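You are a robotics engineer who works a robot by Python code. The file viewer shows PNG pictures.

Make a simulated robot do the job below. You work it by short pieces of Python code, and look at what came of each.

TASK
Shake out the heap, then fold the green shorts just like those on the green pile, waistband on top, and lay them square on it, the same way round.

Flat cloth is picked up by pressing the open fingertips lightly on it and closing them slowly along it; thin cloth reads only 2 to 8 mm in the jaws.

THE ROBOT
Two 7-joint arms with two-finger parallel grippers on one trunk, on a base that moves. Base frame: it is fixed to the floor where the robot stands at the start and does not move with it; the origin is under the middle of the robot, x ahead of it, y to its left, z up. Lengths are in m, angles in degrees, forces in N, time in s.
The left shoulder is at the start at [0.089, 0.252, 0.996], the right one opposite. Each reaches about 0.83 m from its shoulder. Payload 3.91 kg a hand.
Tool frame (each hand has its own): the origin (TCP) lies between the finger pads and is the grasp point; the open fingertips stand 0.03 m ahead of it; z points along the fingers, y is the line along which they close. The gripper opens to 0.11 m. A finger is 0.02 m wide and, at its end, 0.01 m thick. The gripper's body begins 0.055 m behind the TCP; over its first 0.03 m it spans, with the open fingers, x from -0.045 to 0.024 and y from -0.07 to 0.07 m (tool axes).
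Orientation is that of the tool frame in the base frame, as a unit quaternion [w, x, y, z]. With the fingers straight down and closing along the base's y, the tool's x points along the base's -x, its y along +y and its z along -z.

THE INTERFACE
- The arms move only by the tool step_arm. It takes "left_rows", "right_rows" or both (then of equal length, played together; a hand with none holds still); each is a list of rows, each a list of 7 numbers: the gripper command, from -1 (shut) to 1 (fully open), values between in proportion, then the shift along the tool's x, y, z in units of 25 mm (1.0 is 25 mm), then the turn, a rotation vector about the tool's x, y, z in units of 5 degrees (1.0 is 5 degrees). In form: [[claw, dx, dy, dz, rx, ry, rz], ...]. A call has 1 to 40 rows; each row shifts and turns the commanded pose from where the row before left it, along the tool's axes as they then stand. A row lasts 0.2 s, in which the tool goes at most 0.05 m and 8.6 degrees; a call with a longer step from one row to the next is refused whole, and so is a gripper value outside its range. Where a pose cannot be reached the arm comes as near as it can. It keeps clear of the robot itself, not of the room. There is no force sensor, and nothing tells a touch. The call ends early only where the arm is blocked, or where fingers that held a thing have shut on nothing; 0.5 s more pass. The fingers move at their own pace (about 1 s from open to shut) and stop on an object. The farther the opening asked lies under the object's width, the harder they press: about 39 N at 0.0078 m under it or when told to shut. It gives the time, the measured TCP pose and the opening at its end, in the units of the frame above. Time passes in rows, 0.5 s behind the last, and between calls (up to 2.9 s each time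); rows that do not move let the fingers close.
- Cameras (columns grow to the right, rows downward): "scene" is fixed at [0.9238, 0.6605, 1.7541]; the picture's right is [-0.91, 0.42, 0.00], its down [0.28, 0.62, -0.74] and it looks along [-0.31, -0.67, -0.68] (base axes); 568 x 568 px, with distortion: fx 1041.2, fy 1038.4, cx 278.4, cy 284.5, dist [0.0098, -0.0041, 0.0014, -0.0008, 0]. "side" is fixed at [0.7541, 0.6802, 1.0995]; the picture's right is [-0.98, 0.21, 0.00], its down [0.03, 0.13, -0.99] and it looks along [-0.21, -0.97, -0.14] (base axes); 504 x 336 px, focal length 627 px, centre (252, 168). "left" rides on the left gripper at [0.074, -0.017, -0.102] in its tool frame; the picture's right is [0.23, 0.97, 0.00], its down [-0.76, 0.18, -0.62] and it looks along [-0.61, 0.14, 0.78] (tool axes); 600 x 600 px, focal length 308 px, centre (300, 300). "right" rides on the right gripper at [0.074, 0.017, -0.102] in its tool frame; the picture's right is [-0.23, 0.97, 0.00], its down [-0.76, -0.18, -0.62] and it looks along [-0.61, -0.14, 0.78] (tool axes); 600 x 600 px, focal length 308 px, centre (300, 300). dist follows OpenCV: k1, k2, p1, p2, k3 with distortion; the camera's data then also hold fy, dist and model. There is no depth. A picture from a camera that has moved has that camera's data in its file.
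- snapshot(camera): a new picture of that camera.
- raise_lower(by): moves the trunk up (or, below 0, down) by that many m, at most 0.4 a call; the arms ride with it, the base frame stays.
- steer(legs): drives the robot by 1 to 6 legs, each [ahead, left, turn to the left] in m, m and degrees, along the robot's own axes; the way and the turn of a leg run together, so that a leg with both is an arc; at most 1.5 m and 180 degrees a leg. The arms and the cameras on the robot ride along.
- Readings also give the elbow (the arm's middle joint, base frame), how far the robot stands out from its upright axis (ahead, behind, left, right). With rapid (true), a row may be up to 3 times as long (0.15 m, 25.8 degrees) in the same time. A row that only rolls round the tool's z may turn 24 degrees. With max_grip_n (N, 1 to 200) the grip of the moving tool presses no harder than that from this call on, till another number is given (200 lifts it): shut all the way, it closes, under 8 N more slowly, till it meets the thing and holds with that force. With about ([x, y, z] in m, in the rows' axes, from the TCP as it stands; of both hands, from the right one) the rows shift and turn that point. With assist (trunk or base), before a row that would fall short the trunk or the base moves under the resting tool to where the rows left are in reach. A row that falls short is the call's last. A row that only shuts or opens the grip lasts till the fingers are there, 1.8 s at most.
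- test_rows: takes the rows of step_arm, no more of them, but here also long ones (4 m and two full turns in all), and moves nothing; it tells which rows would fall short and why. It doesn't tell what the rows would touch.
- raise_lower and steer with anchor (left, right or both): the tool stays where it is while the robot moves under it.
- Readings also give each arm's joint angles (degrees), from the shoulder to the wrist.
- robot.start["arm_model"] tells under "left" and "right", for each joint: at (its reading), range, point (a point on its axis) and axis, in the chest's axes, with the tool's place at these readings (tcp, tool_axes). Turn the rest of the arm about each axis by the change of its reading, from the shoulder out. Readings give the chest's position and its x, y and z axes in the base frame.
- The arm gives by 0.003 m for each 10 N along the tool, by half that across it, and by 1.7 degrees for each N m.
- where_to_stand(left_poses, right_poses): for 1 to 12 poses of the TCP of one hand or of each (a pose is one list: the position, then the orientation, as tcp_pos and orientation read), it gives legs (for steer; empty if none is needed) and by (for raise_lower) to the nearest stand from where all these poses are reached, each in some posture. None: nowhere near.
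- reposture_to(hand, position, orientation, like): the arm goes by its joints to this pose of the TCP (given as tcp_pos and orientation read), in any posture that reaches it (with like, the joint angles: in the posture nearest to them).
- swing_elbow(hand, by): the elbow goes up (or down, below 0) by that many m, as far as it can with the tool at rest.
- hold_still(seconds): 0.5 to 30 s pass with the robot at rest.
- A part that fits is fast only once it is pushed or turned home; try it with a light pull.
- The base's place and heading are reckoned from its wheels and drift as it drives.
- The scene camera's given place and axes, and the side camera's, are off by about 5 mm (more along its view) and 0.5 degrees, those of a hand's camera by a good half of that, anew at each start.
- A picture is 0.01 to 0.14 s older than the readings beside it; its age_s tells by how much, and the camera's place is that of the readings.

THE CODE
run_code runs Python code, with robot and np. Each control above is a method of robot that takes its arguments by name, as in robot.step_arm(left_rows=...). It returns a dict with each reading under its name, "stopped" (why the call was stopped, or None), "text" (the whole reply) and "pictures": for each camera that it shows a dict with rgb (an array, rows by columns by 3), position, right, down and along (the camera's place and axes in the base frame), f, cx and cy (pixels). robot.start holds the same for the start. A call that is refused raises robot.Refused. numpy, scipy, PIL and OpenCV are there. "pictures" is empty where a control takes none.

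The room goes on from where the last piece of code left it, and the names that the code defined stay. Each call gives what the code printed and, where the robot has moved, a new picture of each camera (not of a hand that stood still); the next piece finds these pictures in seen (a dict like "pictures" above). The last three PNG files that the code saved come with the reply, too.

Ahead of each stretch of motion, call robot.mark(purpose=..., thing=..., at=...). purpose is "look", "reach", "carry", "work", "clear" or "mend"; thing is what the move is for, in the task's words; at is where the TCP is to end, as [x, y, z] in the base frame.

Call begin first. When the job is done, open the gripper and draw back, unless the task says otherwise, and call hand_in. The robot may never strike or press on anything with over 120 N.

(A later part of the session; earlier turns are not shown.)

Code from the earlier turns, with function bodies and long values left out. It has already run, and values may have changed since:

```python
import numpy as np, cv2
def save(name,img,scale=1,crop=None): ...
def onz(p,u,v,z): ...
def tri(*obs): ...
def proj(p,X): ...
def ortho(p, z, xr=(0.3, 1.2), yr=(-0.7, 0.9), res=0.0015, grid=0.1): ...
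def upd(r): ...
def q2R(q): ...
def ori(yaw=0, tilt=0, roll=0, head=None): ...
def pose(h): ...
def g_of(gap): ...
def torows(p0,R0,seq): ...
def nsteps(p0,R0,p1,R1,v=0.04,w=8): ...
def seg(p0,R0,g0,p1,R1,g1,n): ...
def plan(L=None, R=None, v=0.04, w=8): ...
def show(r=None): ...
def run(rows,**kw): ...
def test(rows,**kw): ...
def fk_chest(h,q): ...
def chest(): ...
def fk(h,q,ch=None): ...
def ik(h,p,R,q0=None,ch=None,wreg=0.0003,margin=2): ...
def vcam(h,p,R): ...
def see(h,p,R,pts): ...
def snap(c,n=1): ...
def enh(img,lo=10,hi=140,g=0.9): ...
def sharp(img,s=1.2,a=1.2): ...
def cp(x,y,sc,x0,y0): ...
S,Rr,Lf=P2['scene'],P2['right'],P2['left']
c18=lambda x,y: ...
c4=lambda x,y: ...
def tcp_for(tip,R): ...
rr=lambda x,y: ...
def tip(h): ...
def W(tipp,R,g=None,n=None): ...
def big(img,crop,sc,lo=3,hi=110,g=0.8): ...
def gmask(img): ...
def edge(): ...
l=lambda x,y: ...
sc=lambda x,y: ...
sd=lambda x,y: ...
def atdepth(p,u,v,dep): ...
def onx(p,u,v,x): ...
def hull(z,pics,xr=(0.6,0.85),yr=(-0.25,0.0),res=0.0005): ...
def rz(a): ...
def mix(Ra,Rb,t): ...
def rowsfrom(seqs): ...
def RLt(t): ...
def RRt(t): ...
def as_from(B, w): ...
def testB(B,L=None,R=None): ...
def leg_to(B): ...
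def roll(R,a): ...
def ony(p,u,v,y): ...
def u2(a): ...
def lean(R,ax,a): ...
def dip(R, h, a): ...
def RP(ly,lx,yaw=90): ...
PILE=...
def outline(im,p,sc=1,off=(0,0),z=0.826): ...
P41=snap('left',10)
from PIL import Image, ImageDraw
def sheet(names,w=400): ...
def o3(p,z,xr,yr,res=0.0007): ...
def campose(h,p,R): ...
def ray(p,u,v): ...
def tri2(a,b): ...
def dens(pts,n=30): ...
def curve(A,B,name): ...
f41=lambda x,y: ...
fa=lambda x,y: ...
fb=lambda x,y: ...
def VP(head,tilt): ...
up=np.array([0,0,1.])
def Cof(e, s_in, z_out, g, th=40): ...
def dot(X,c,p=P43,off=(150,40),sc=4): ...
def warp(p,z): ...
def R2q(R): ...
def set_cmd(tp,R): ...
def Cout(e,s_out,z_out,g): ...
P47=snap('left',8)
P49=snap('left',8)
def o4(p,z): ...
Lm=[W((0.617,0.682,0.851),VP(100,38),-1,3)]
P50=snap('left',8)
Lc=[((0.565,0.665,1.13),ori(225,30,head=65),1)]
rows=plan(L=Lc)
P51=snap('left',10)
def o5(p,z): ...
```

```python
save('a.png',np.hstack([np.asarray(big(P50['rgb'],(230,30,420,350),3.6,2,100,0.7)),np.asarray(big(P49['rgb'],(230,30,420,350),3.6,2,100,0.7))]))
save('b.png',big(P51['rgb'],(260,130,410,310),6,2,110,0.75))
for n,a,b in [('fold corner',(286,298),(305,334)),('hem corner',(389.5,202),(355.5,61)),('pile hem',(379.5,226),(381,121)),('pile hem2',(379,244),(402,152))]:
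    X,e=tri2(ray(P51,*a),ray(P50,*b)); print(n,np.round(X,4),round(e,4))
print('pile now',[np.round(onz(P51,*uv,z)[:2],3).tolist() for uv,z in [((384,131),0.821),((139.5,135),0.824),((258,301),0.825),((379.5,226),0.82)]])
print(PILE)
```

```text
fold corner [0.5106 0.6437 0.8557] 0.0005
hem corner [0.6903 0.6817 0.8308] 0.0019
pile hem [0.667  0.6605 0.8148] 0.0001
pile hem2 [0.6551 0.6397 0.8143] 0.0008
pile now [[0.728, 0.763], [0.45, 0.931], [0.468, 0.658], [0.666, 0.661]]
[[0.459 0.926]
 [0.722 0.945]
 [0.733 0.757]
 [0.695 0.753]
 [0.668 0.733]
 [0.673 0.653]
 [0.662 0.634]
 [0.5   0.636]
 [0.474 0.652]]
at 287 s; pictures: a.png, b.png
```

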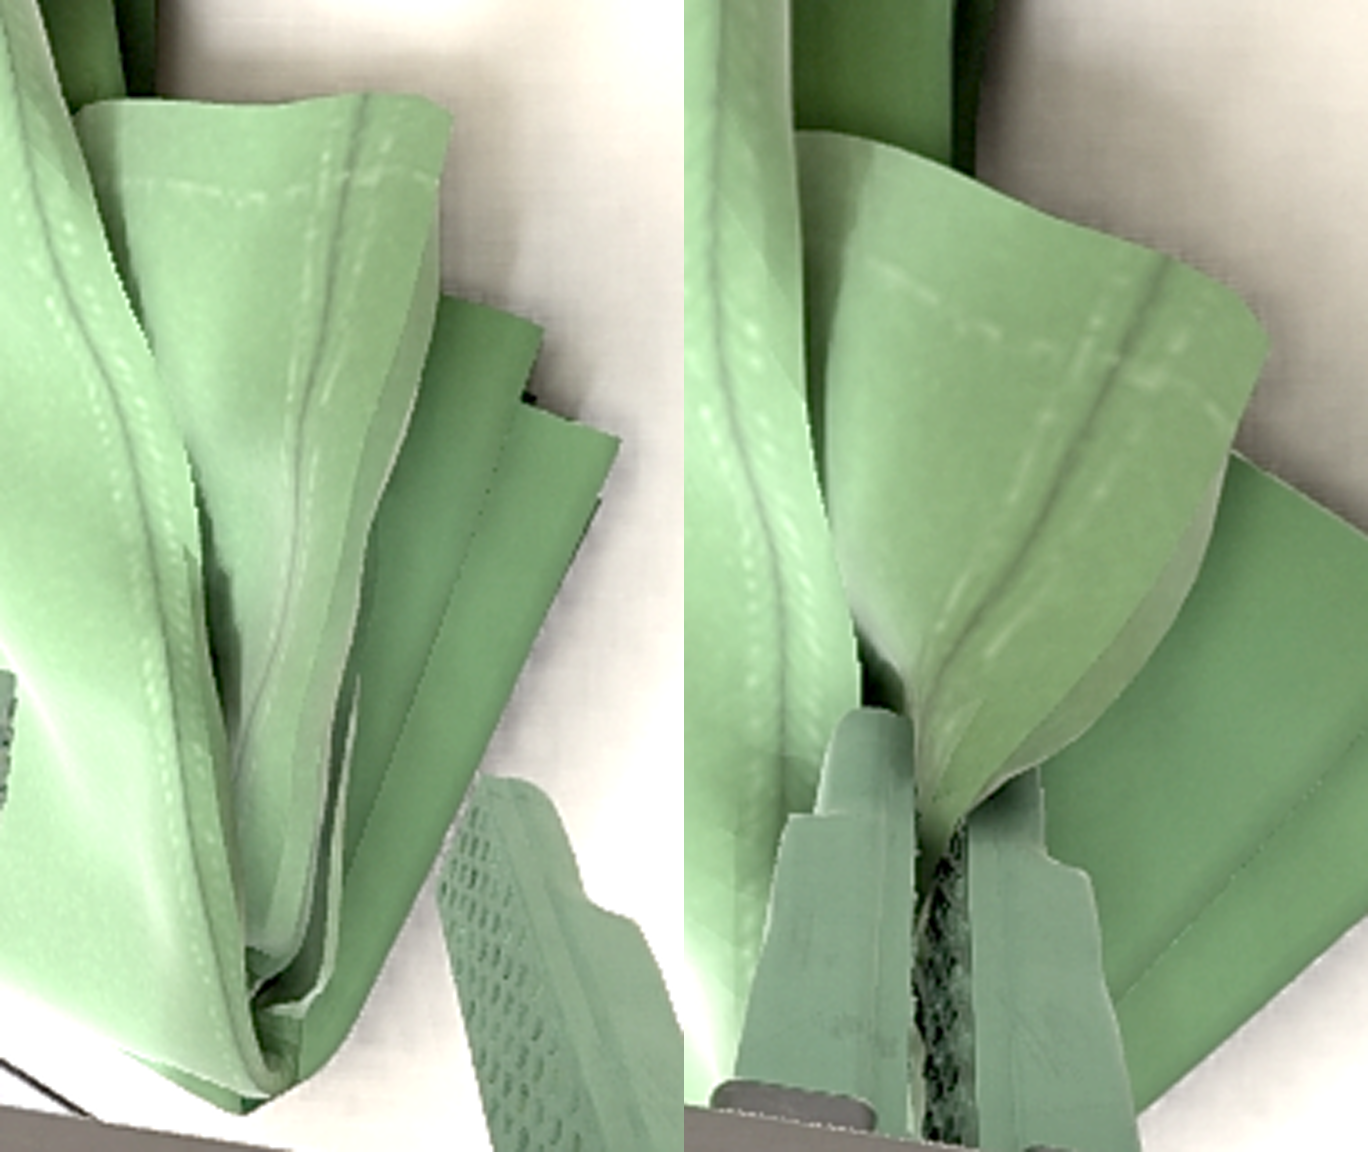

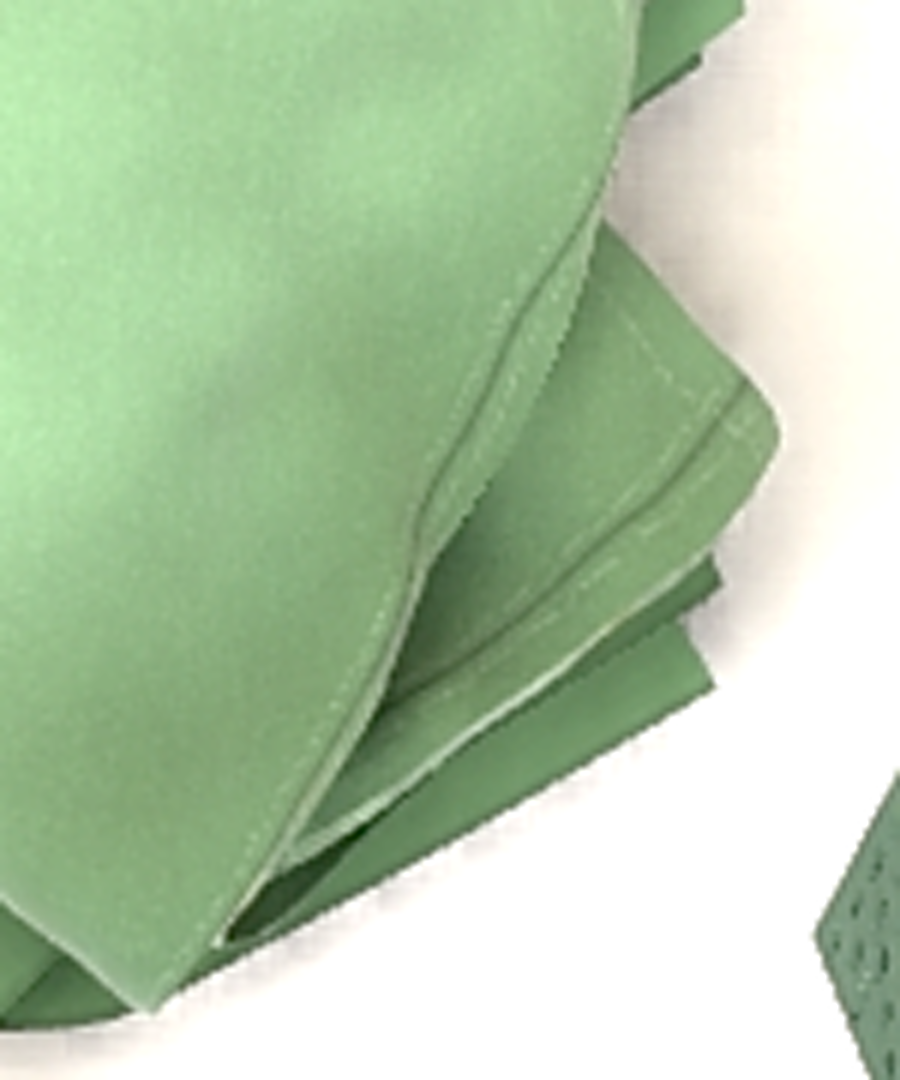

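```python
off=np.array([-0.006,0.006])
A=np.array([onz(P51,278,13,0.862)[:2],onz(P51,366,127,0.865)[:2],onz(P51,146,143,0.85)[:2],(0.5106,0.6437),(0.690,0.682)])
B=np.array([(0.685,0.943),(0.697,0.752),(0.459,0.926),(0.474,0.652),(0.673,0.653)])+off
def fit(A,B):
    a=A-A.mean(0);b=B-B.mean(0)
    ang=np.degrees(np.arctan2((b[:,0]*a[:,1]-b[:,1]*a[:,0]).sum(),(a*b).sum()))
    print(np.round(A-B,3).tolist(),'shift',np.round(A.mean(0)-B.mean(0),3),'turn',round(ang,1))
fit(A,B)
print('fold edge',[np.round(onz(P51,*uv,0.853)[:2],3).tolist() for uv in [(286,298),(265,286),(243,267),(222,251),(207,237),(185,213),(160,182),(146,150)]])
n2=np.array([np.cos(np.radians(18)),np.sin(np.radians(18)),0]); Rf=VP(18,3)
Pin=np.array([0.537,0.694,0]); g0=0.057
Cf=Pin-n2*g0/2
Lr=[W(Cf+up*0.90,Rf,g_of(g0))]
print(robot.test_rows(**plan(L=Lr+[W(Cf+up*0.84,Rf,g_of(g0)),W((0.51,0.702,0.85),VP(10,18),-1)]))['text'])
```

```text
[[-0.006, -0.022], [0.007, 0.011], [0.006, -0.029], [0.043, -0.014], [0.023, 0.023]] shift [ 0.015 -0.006] turn 7.1
fold edge [[0.51, 0.643], [0.494, 0.671], [0.482, 0.707], [0.47, 0.739], [0.463, 0.764], [0.455, 0.805], [0.448, 0.854], [0.455, 0.895]]
every row is in reach
at 287 s; pictures: scene, side
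```

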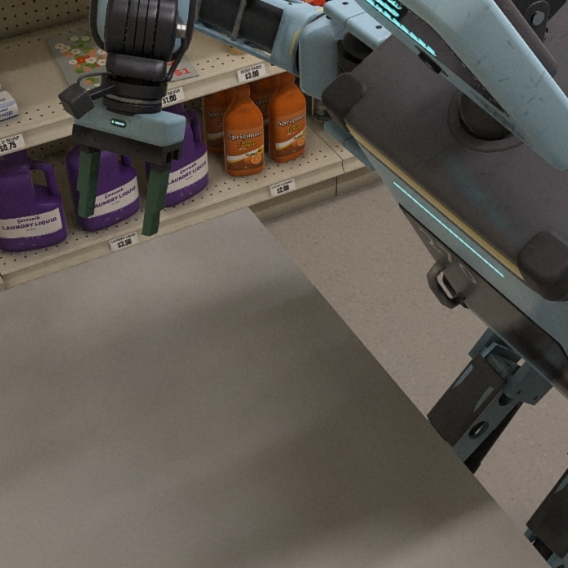

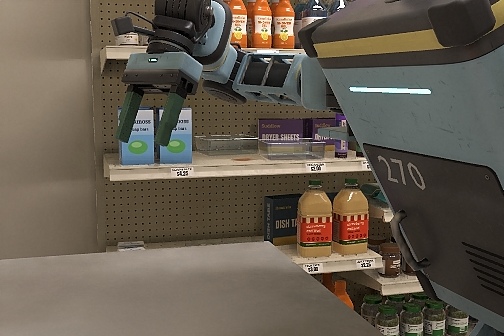

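```python
Lr=[W(Cf+up*0.93,Rf,g_of(g0)),W(Cf+up*0.885,Rf,g_of(g0),2)]
robot.mark(purpose='reach',thing='green shorts',at=[float(v) for v in W(Cf+up*0.84,Rf)[0]])
run(plan(L=Lr))
P52=snap('left',8)
im=Image.fromarray(np.asarray(big(P52['rgb'],(0,0,600,400),2,3,120,0.8)).astype('uint8')); d=ImageDraw.Draw(im)
e2=np.array([n2[1],-n2[0],0])
for s in (-0.01,0.01):
    dot(Pin+e2*s+up*0.872,'red',P52,(0,0),2); dot(Pin-n2*g0+e2*s+up*0.853,'yellow',P52,(0,0),2); dot(Pin-n2*g0+e2*s+up*0.833,'blue',P52,(0,0),2)
save('a.png',np.asarray(im))
```

```text
left [0.5093, 0.6861, 0.9142] z [ 0.05  0.02 -1.  ] y [-0.95 -0.3  -0.06] gap 0.0568 q [126.3, 105.6, -94.2, 95.4, -91.7, 89.1, -90.5] elbow [0.2169, 0.558, 1.0921]
right [0.7205, -0.2328, 1.0402] z [ 0.32  0.29 -0.9 ] y [ 0.68 -0.73  0.  ] gap 0.0704 q [117.8, 75.4, -63.0, 136.8, -83.7, 85.1, 27.9] elbow [0.5441, -0.5549, 1.111]
base [0.2863, -0.0169, 8.2] chest [0.3394, -0.0112, 1.1114] travel [-0.366, 0.148] t 290.5
at 290 s; pictures: scene, left, side, a.png
```

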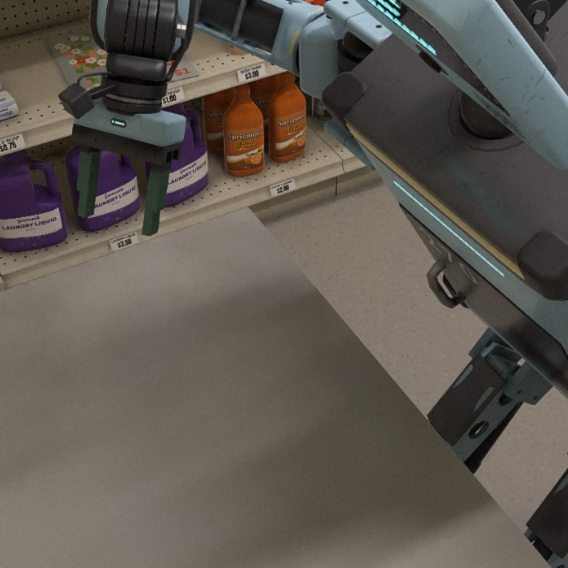

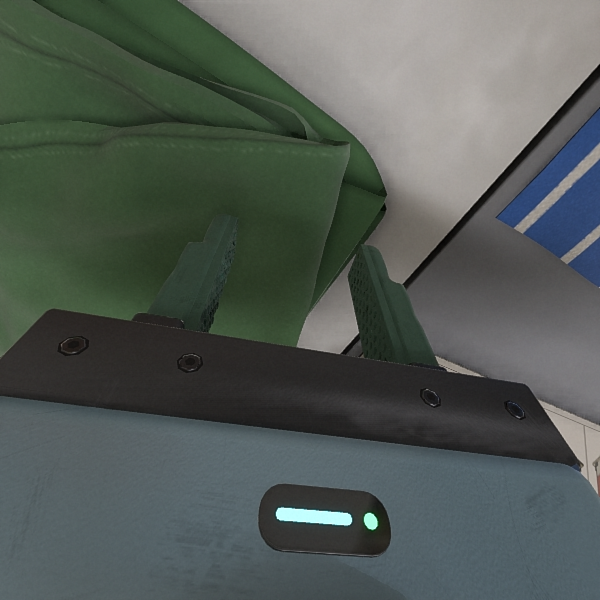

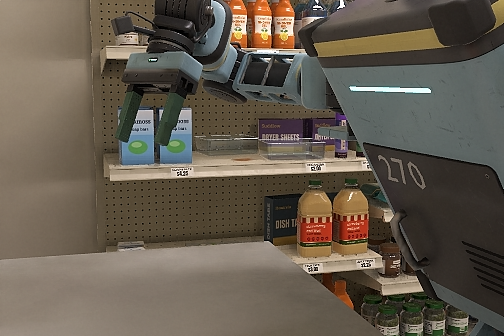

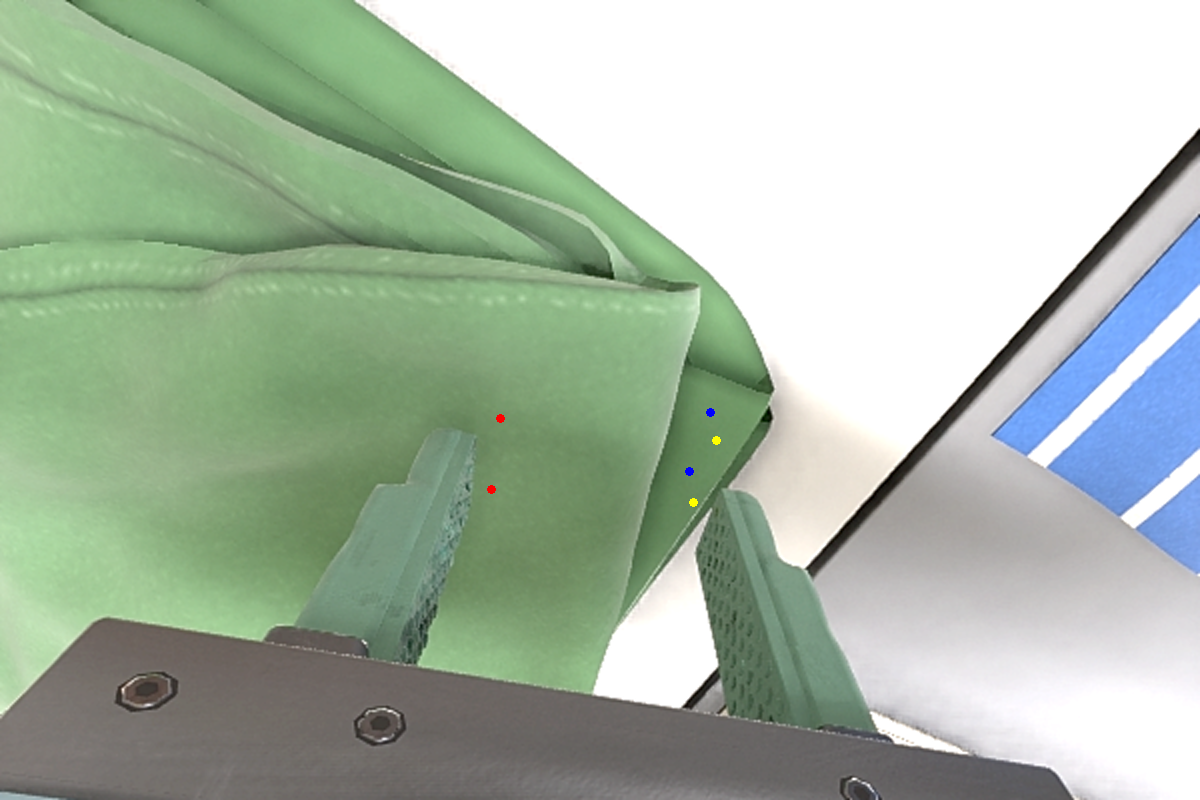

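```python
Lr=[W(Cf+up*0.8415,Rf,g_of(g0),3)]
for g in (0.045,0.033,0.021,0.011):
    Lr.append(W(Pin-n2*g/2+up*0.8415,Rf,g_of(g),1))
Lr.append(W(Pin-n2*0.004+up*0.8415,Rf,-1,1))
rows=plan(L=Lr); rows['left_rows'].append([-1,0,0,0,0,0,0])
robot.mark(purpose='reach',thing='green shorts',at=[float(v) for v in Lr[-1][0]])
run(rows)
print(tip('left'),Pin-n2*0.004+up*0.8415)
P53=snap('left',6)
save('a.png',big(P53['rgb'],(0,0,600,400),2,3,120,0.8))
```

```text
left [0.5289, 0.6913, 0.8756] z [ 0.05  0.01 -1.  ] y [-0.95 -0.31 -0.05] gap 0.0096 q [122.3, 101.1, -98.3, 90.4, -90.0, 81.8, -90.5] elbow [0.2411, 0.565, 1.0949]
right [0.7195, -0.234, 1.0398] z [ 0.32  0.29 -0.9 ] y [ 0.68 -0.73  0.  ] gap 0.0704 q [117.7, 75.4, -63.0, 136.8, -83.7, 85.1, 27.9] elbow [0.5441, -0.5549, 1.111]
base [0.2863, -0.0169, 8.2] chest [0.3383, -0.012, 1.1113] travel [-0.366, 0.148] t 292.7
[0.5303 0.6915 0.8456] [0.5332 0.6928 0.8415]
at 293 s; pictures: scene, left, side, a.png
```

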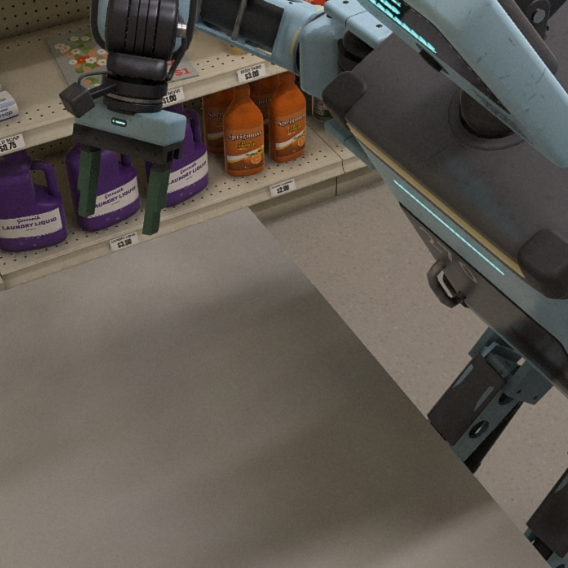

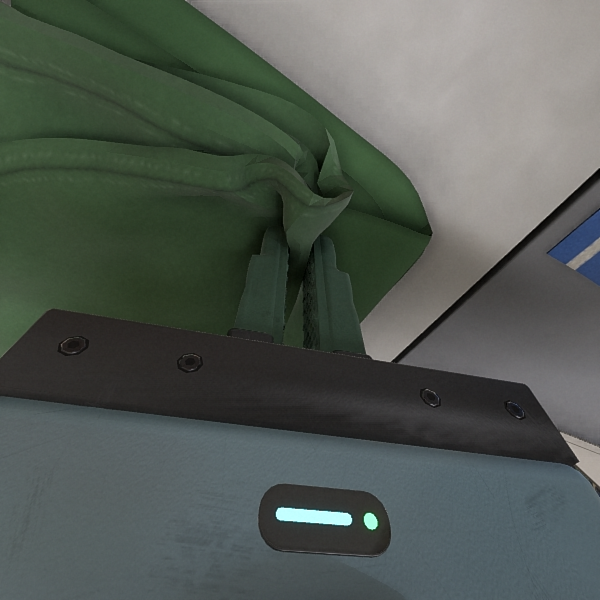

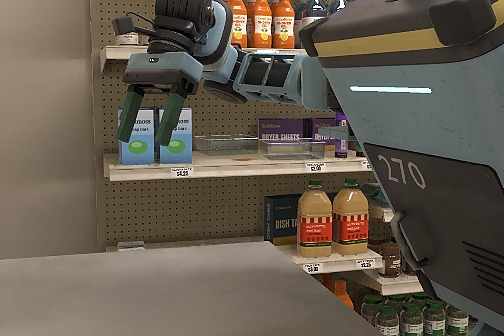

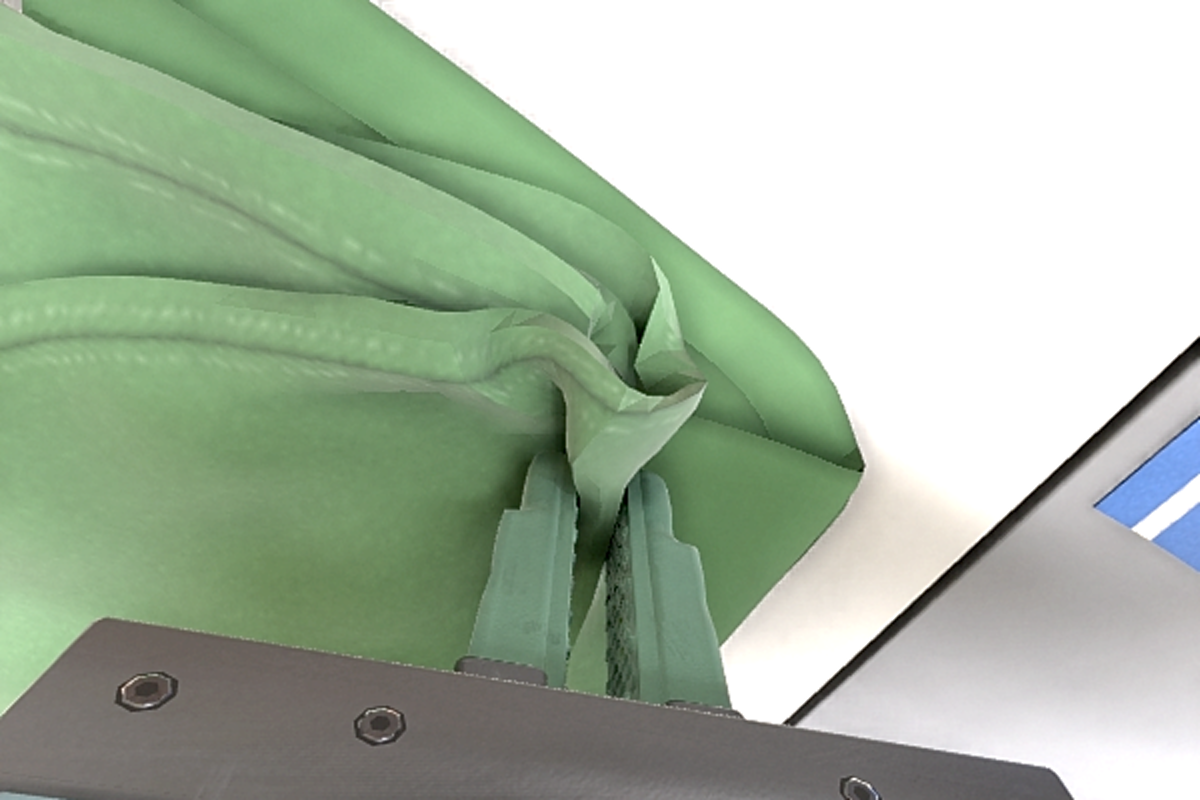

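```python
set_cmd(Pin-n2*0.004+up*0.8415,Rf)
Lw=[W((0.530,0.693,0.857),Rf,-1,2),W((0.499,0.701,0.859),RP(6,14,100),-1,5)]
rows=plan(L=Lw); print(robot.test_rows(**rows)['text'])
robot.mark(purpose='work',thing='green shorts',at=[float(v) for v in Lw[-1][0]])
run(rows)
print(tip('left'))
P54=snap('left',6)
def o6(p,z):
    q=dict(p); q['rgb']=np.asarray(enh(p['rgb'],3,130,0.85)).astype('uint8'); return np.asarray(ortho(q,z,(0.43,0.70),(0.60,0.84),0.0004,0.02))
save('a.png',np.hstack([o6(P52,0.862),o6(P54,0.862)]))
print(np.round(onz(P52,386,195,0.824),3))
```

```text
every row is in reach
left [0.4922, 0.6974, 0.8882] z [ 0.24  0.1  -0.96] y [-0.95 -0.18 -0.26] gap 0.008 q [126.5, 114.3, -98.7, 100.7, -93.6, 72.8, -100.2] elbow [0.1711, 0.5381, 1.084]
right [0.7208, -0.233, 1.0398] z [ 0.31  0.29 -0.9 ] y [ 0.68 -0.73  0.  ] gap 0.0704 q [117.8, 75.4, -63.0, 136.8, -83.6, 85.2, 27.9] elbow [0.5441, -0.5549, 1.111]
base [0.2863, -0.0169, 8.2] chest [0.3396, -0.0109, 1.1111] travel [-0.366, 0.148] t 294.6
[0.4995 0.7005 0.8593]
[0.471 0.653 0.824]
at 295 s; pictures: scene, left, side, a.png
```

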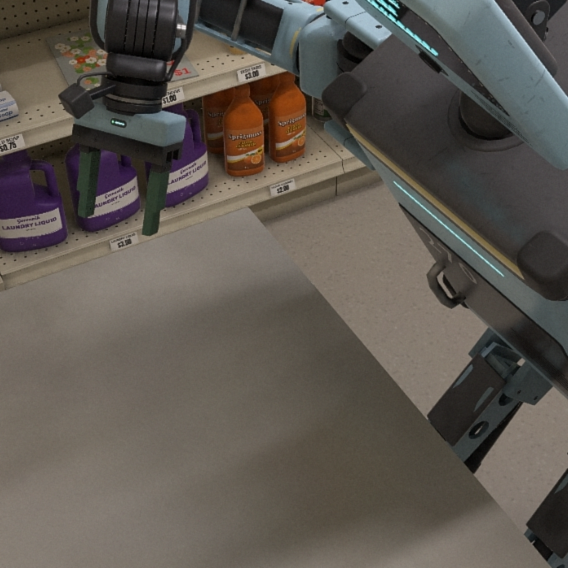

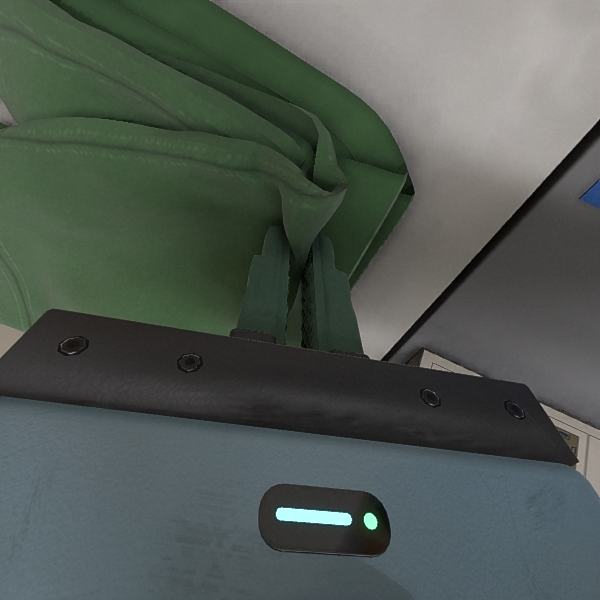

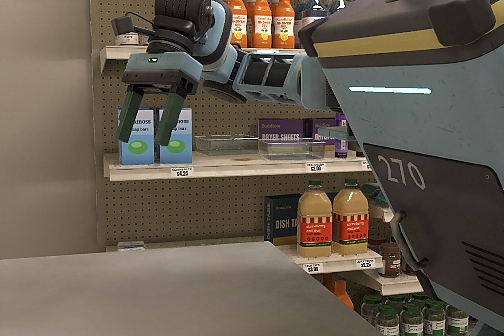

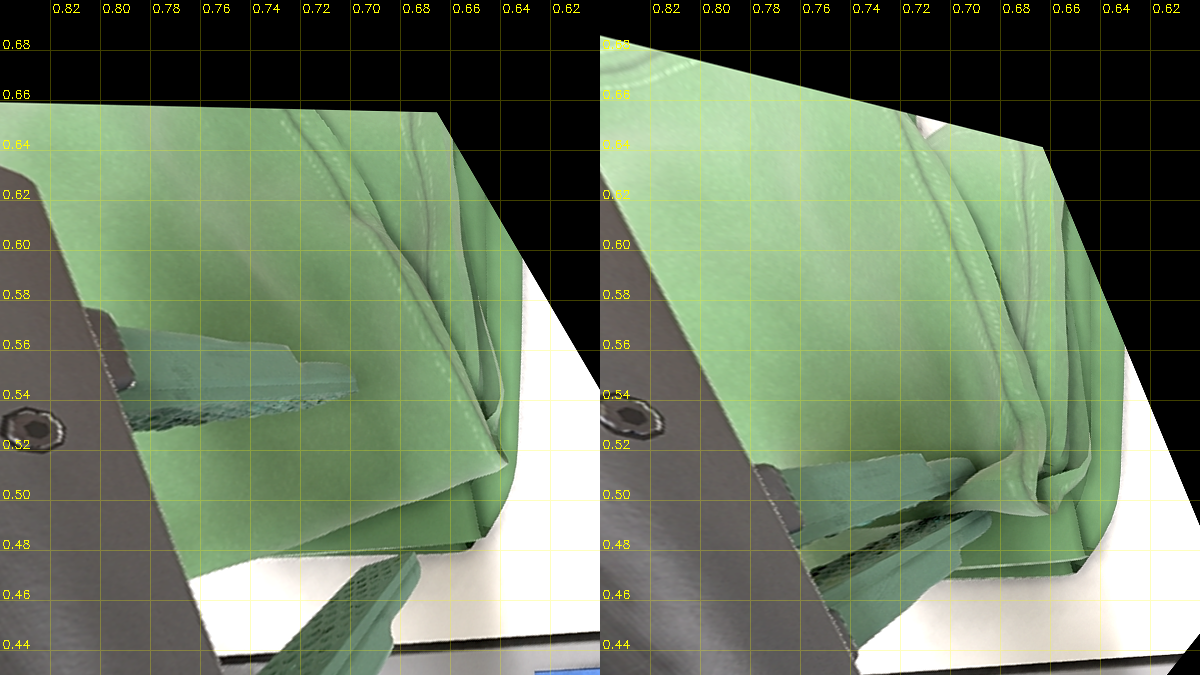

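```python
Rr=RP(6,14,100)
Lc=[W((0.489,0.699,0.857),Rr,g_of(0.034),2),W((0.484,0.694,0.905),RP(8,10,100),g_of(0.045),2),W((0.53,0.685,1.02),RP(20,4,118),g_of(0.07)),((0.56,0.69,1.15),ori(225,30,head=65),1)]
rows=plan(L=Lc); print(len(rows['left_rows']),robot.test_rows(**rows)['text'])
robot.mark(purpose='clear',thing='green shorts',at=[0.56,0.69,1.15])
run(rows)
P55=snap('left',10)
save('a.png',big(P55['rgb'],(110,0,440,340),3,3,140,0.85))
save('b.png',np.hstack([o5(P55,0.86),o5(Lf,0.824)]))
```

```text
22 every row is in reach
left [0.5604, 0.6889, 1.1504] z [ 0.21  0.46 -0.87] y [ 0.73 -0.66 -0.18] gap 0.11 q [129.6, 92.4, -60.6, 98.3, -113.3, 112.6, 29.5] elbow [0.285, 0.5729, 1.1189]
right [0.7206, -0.233, 1.0399] z [ 0.31  0.29 -0.9 ] y [ 0.68 -0.73  0.  ] gap 0.0704 q [117.6, 75.4, -63.1, 136.8, -83.8, 85.0, 27.8] elbow [0.5439, -0.5549, 1.112]
base [0.2863, -0.0169, 8.2] chest [0.339, -0.0111, 1.1119] travel [-0.366, 0.148] t 299.5
at 299 s; pictures: scene, left, side, a.png, b.png
```

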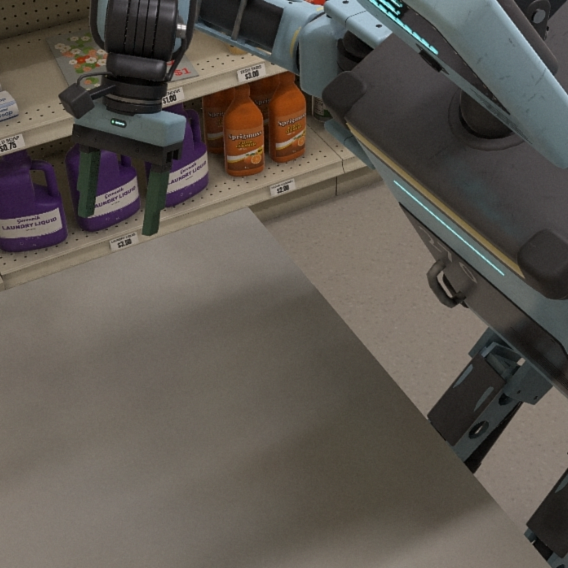

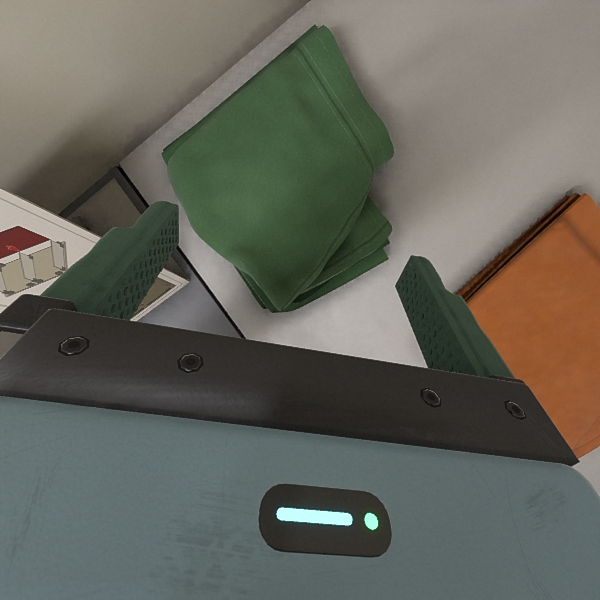

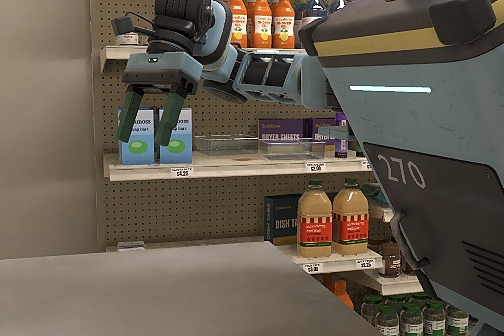

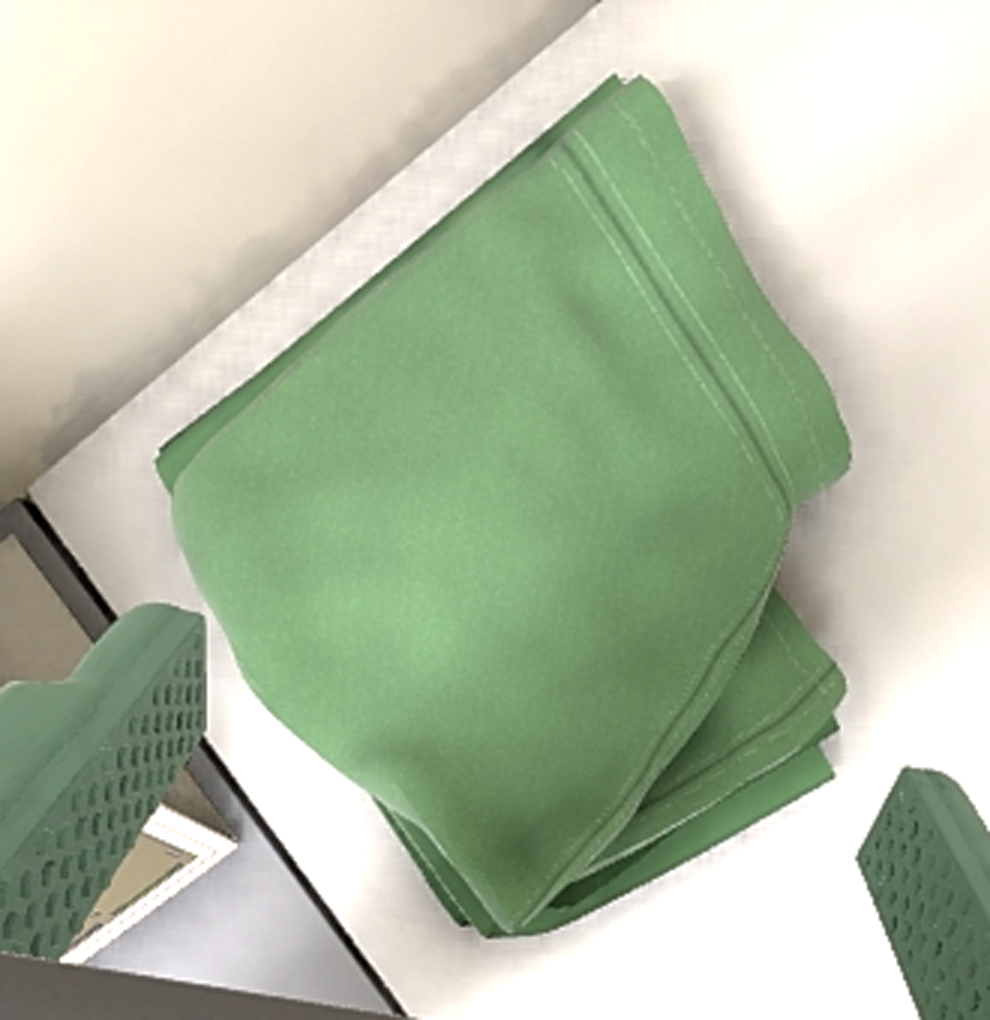

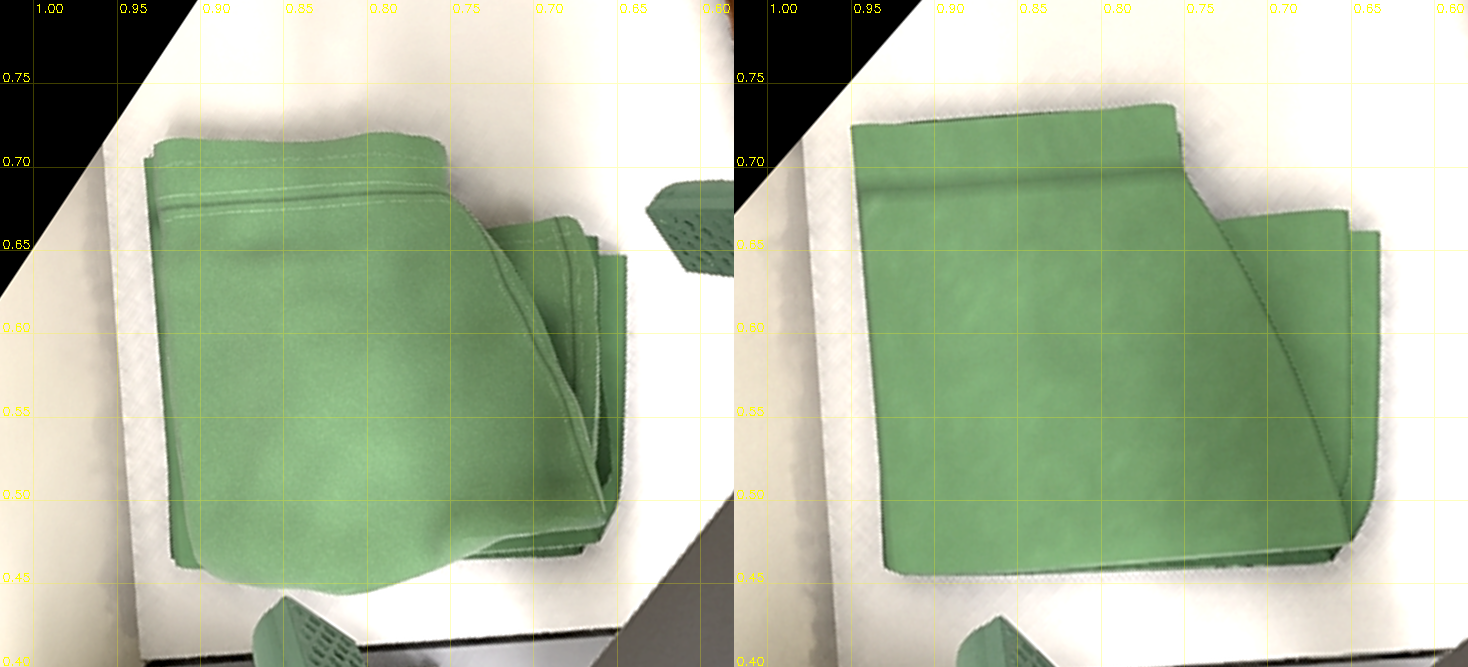

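```python
A=np.array([onz(P55,295,48,0.86)[:2],onz(P55,374,169,0.862)[:2],onz(P55,167,165,0.85)[:2],onz(P55,281,311,0.853)[:2],onz(P55,392.5,228,0.835)[:2]])
now=np.array([onz(P55,*uv,z)[:2] for uv,z in [((162,153),0.824),((315,25),0.824),((389.5,243),0.818),((388,258),0.814)]])
was=PILE[[0,1,5,6]]
print('pile moved',np.round(now-was,3).tolist()); off=(now-was).mean(0)
B=np.array([(0.685,0.943),(0.697,0.752),(0.459,0.926),(0.474,0.652),(0.673,0.653)])+off
fit(A,B)
print('box corner',np.round(onz(P41,191,279,0.80),3),np.round(onz(P55,189,282,0.80),3),'orange',np.round(onz(P41,593,191,0.85),3),np.round(onz(P55,587,194,0.85),3))
P56=snap('left',6)
print('change at rest',np.abs(P56['rgb'].astype(float)-P55['rgb'].astype(float)).mean())
```

```text
pile moved [[-0.007, 0.007], [-0.006, 0.008], [-0.007, 0.004], [-0.007, 0.005]]
[[-0.006, -0.025], [-0.006, -0.006], [0.004, -0.029], [0.019, -0.003], [0.01, 0.016]] shift [ 0.004 -0.01 ] turn 3.1
box corner [0.372 0.765 0.8  ] [0.373 0.764 0.8  ] orange [0.896 0.589 0.85 ] [0.898 0.588 0.85 ]
change at rest 2.828103703703704
at 299 s; pictures: none, as the robot has not moved
```

Request:
hand_in()

```text
Handed in.
```

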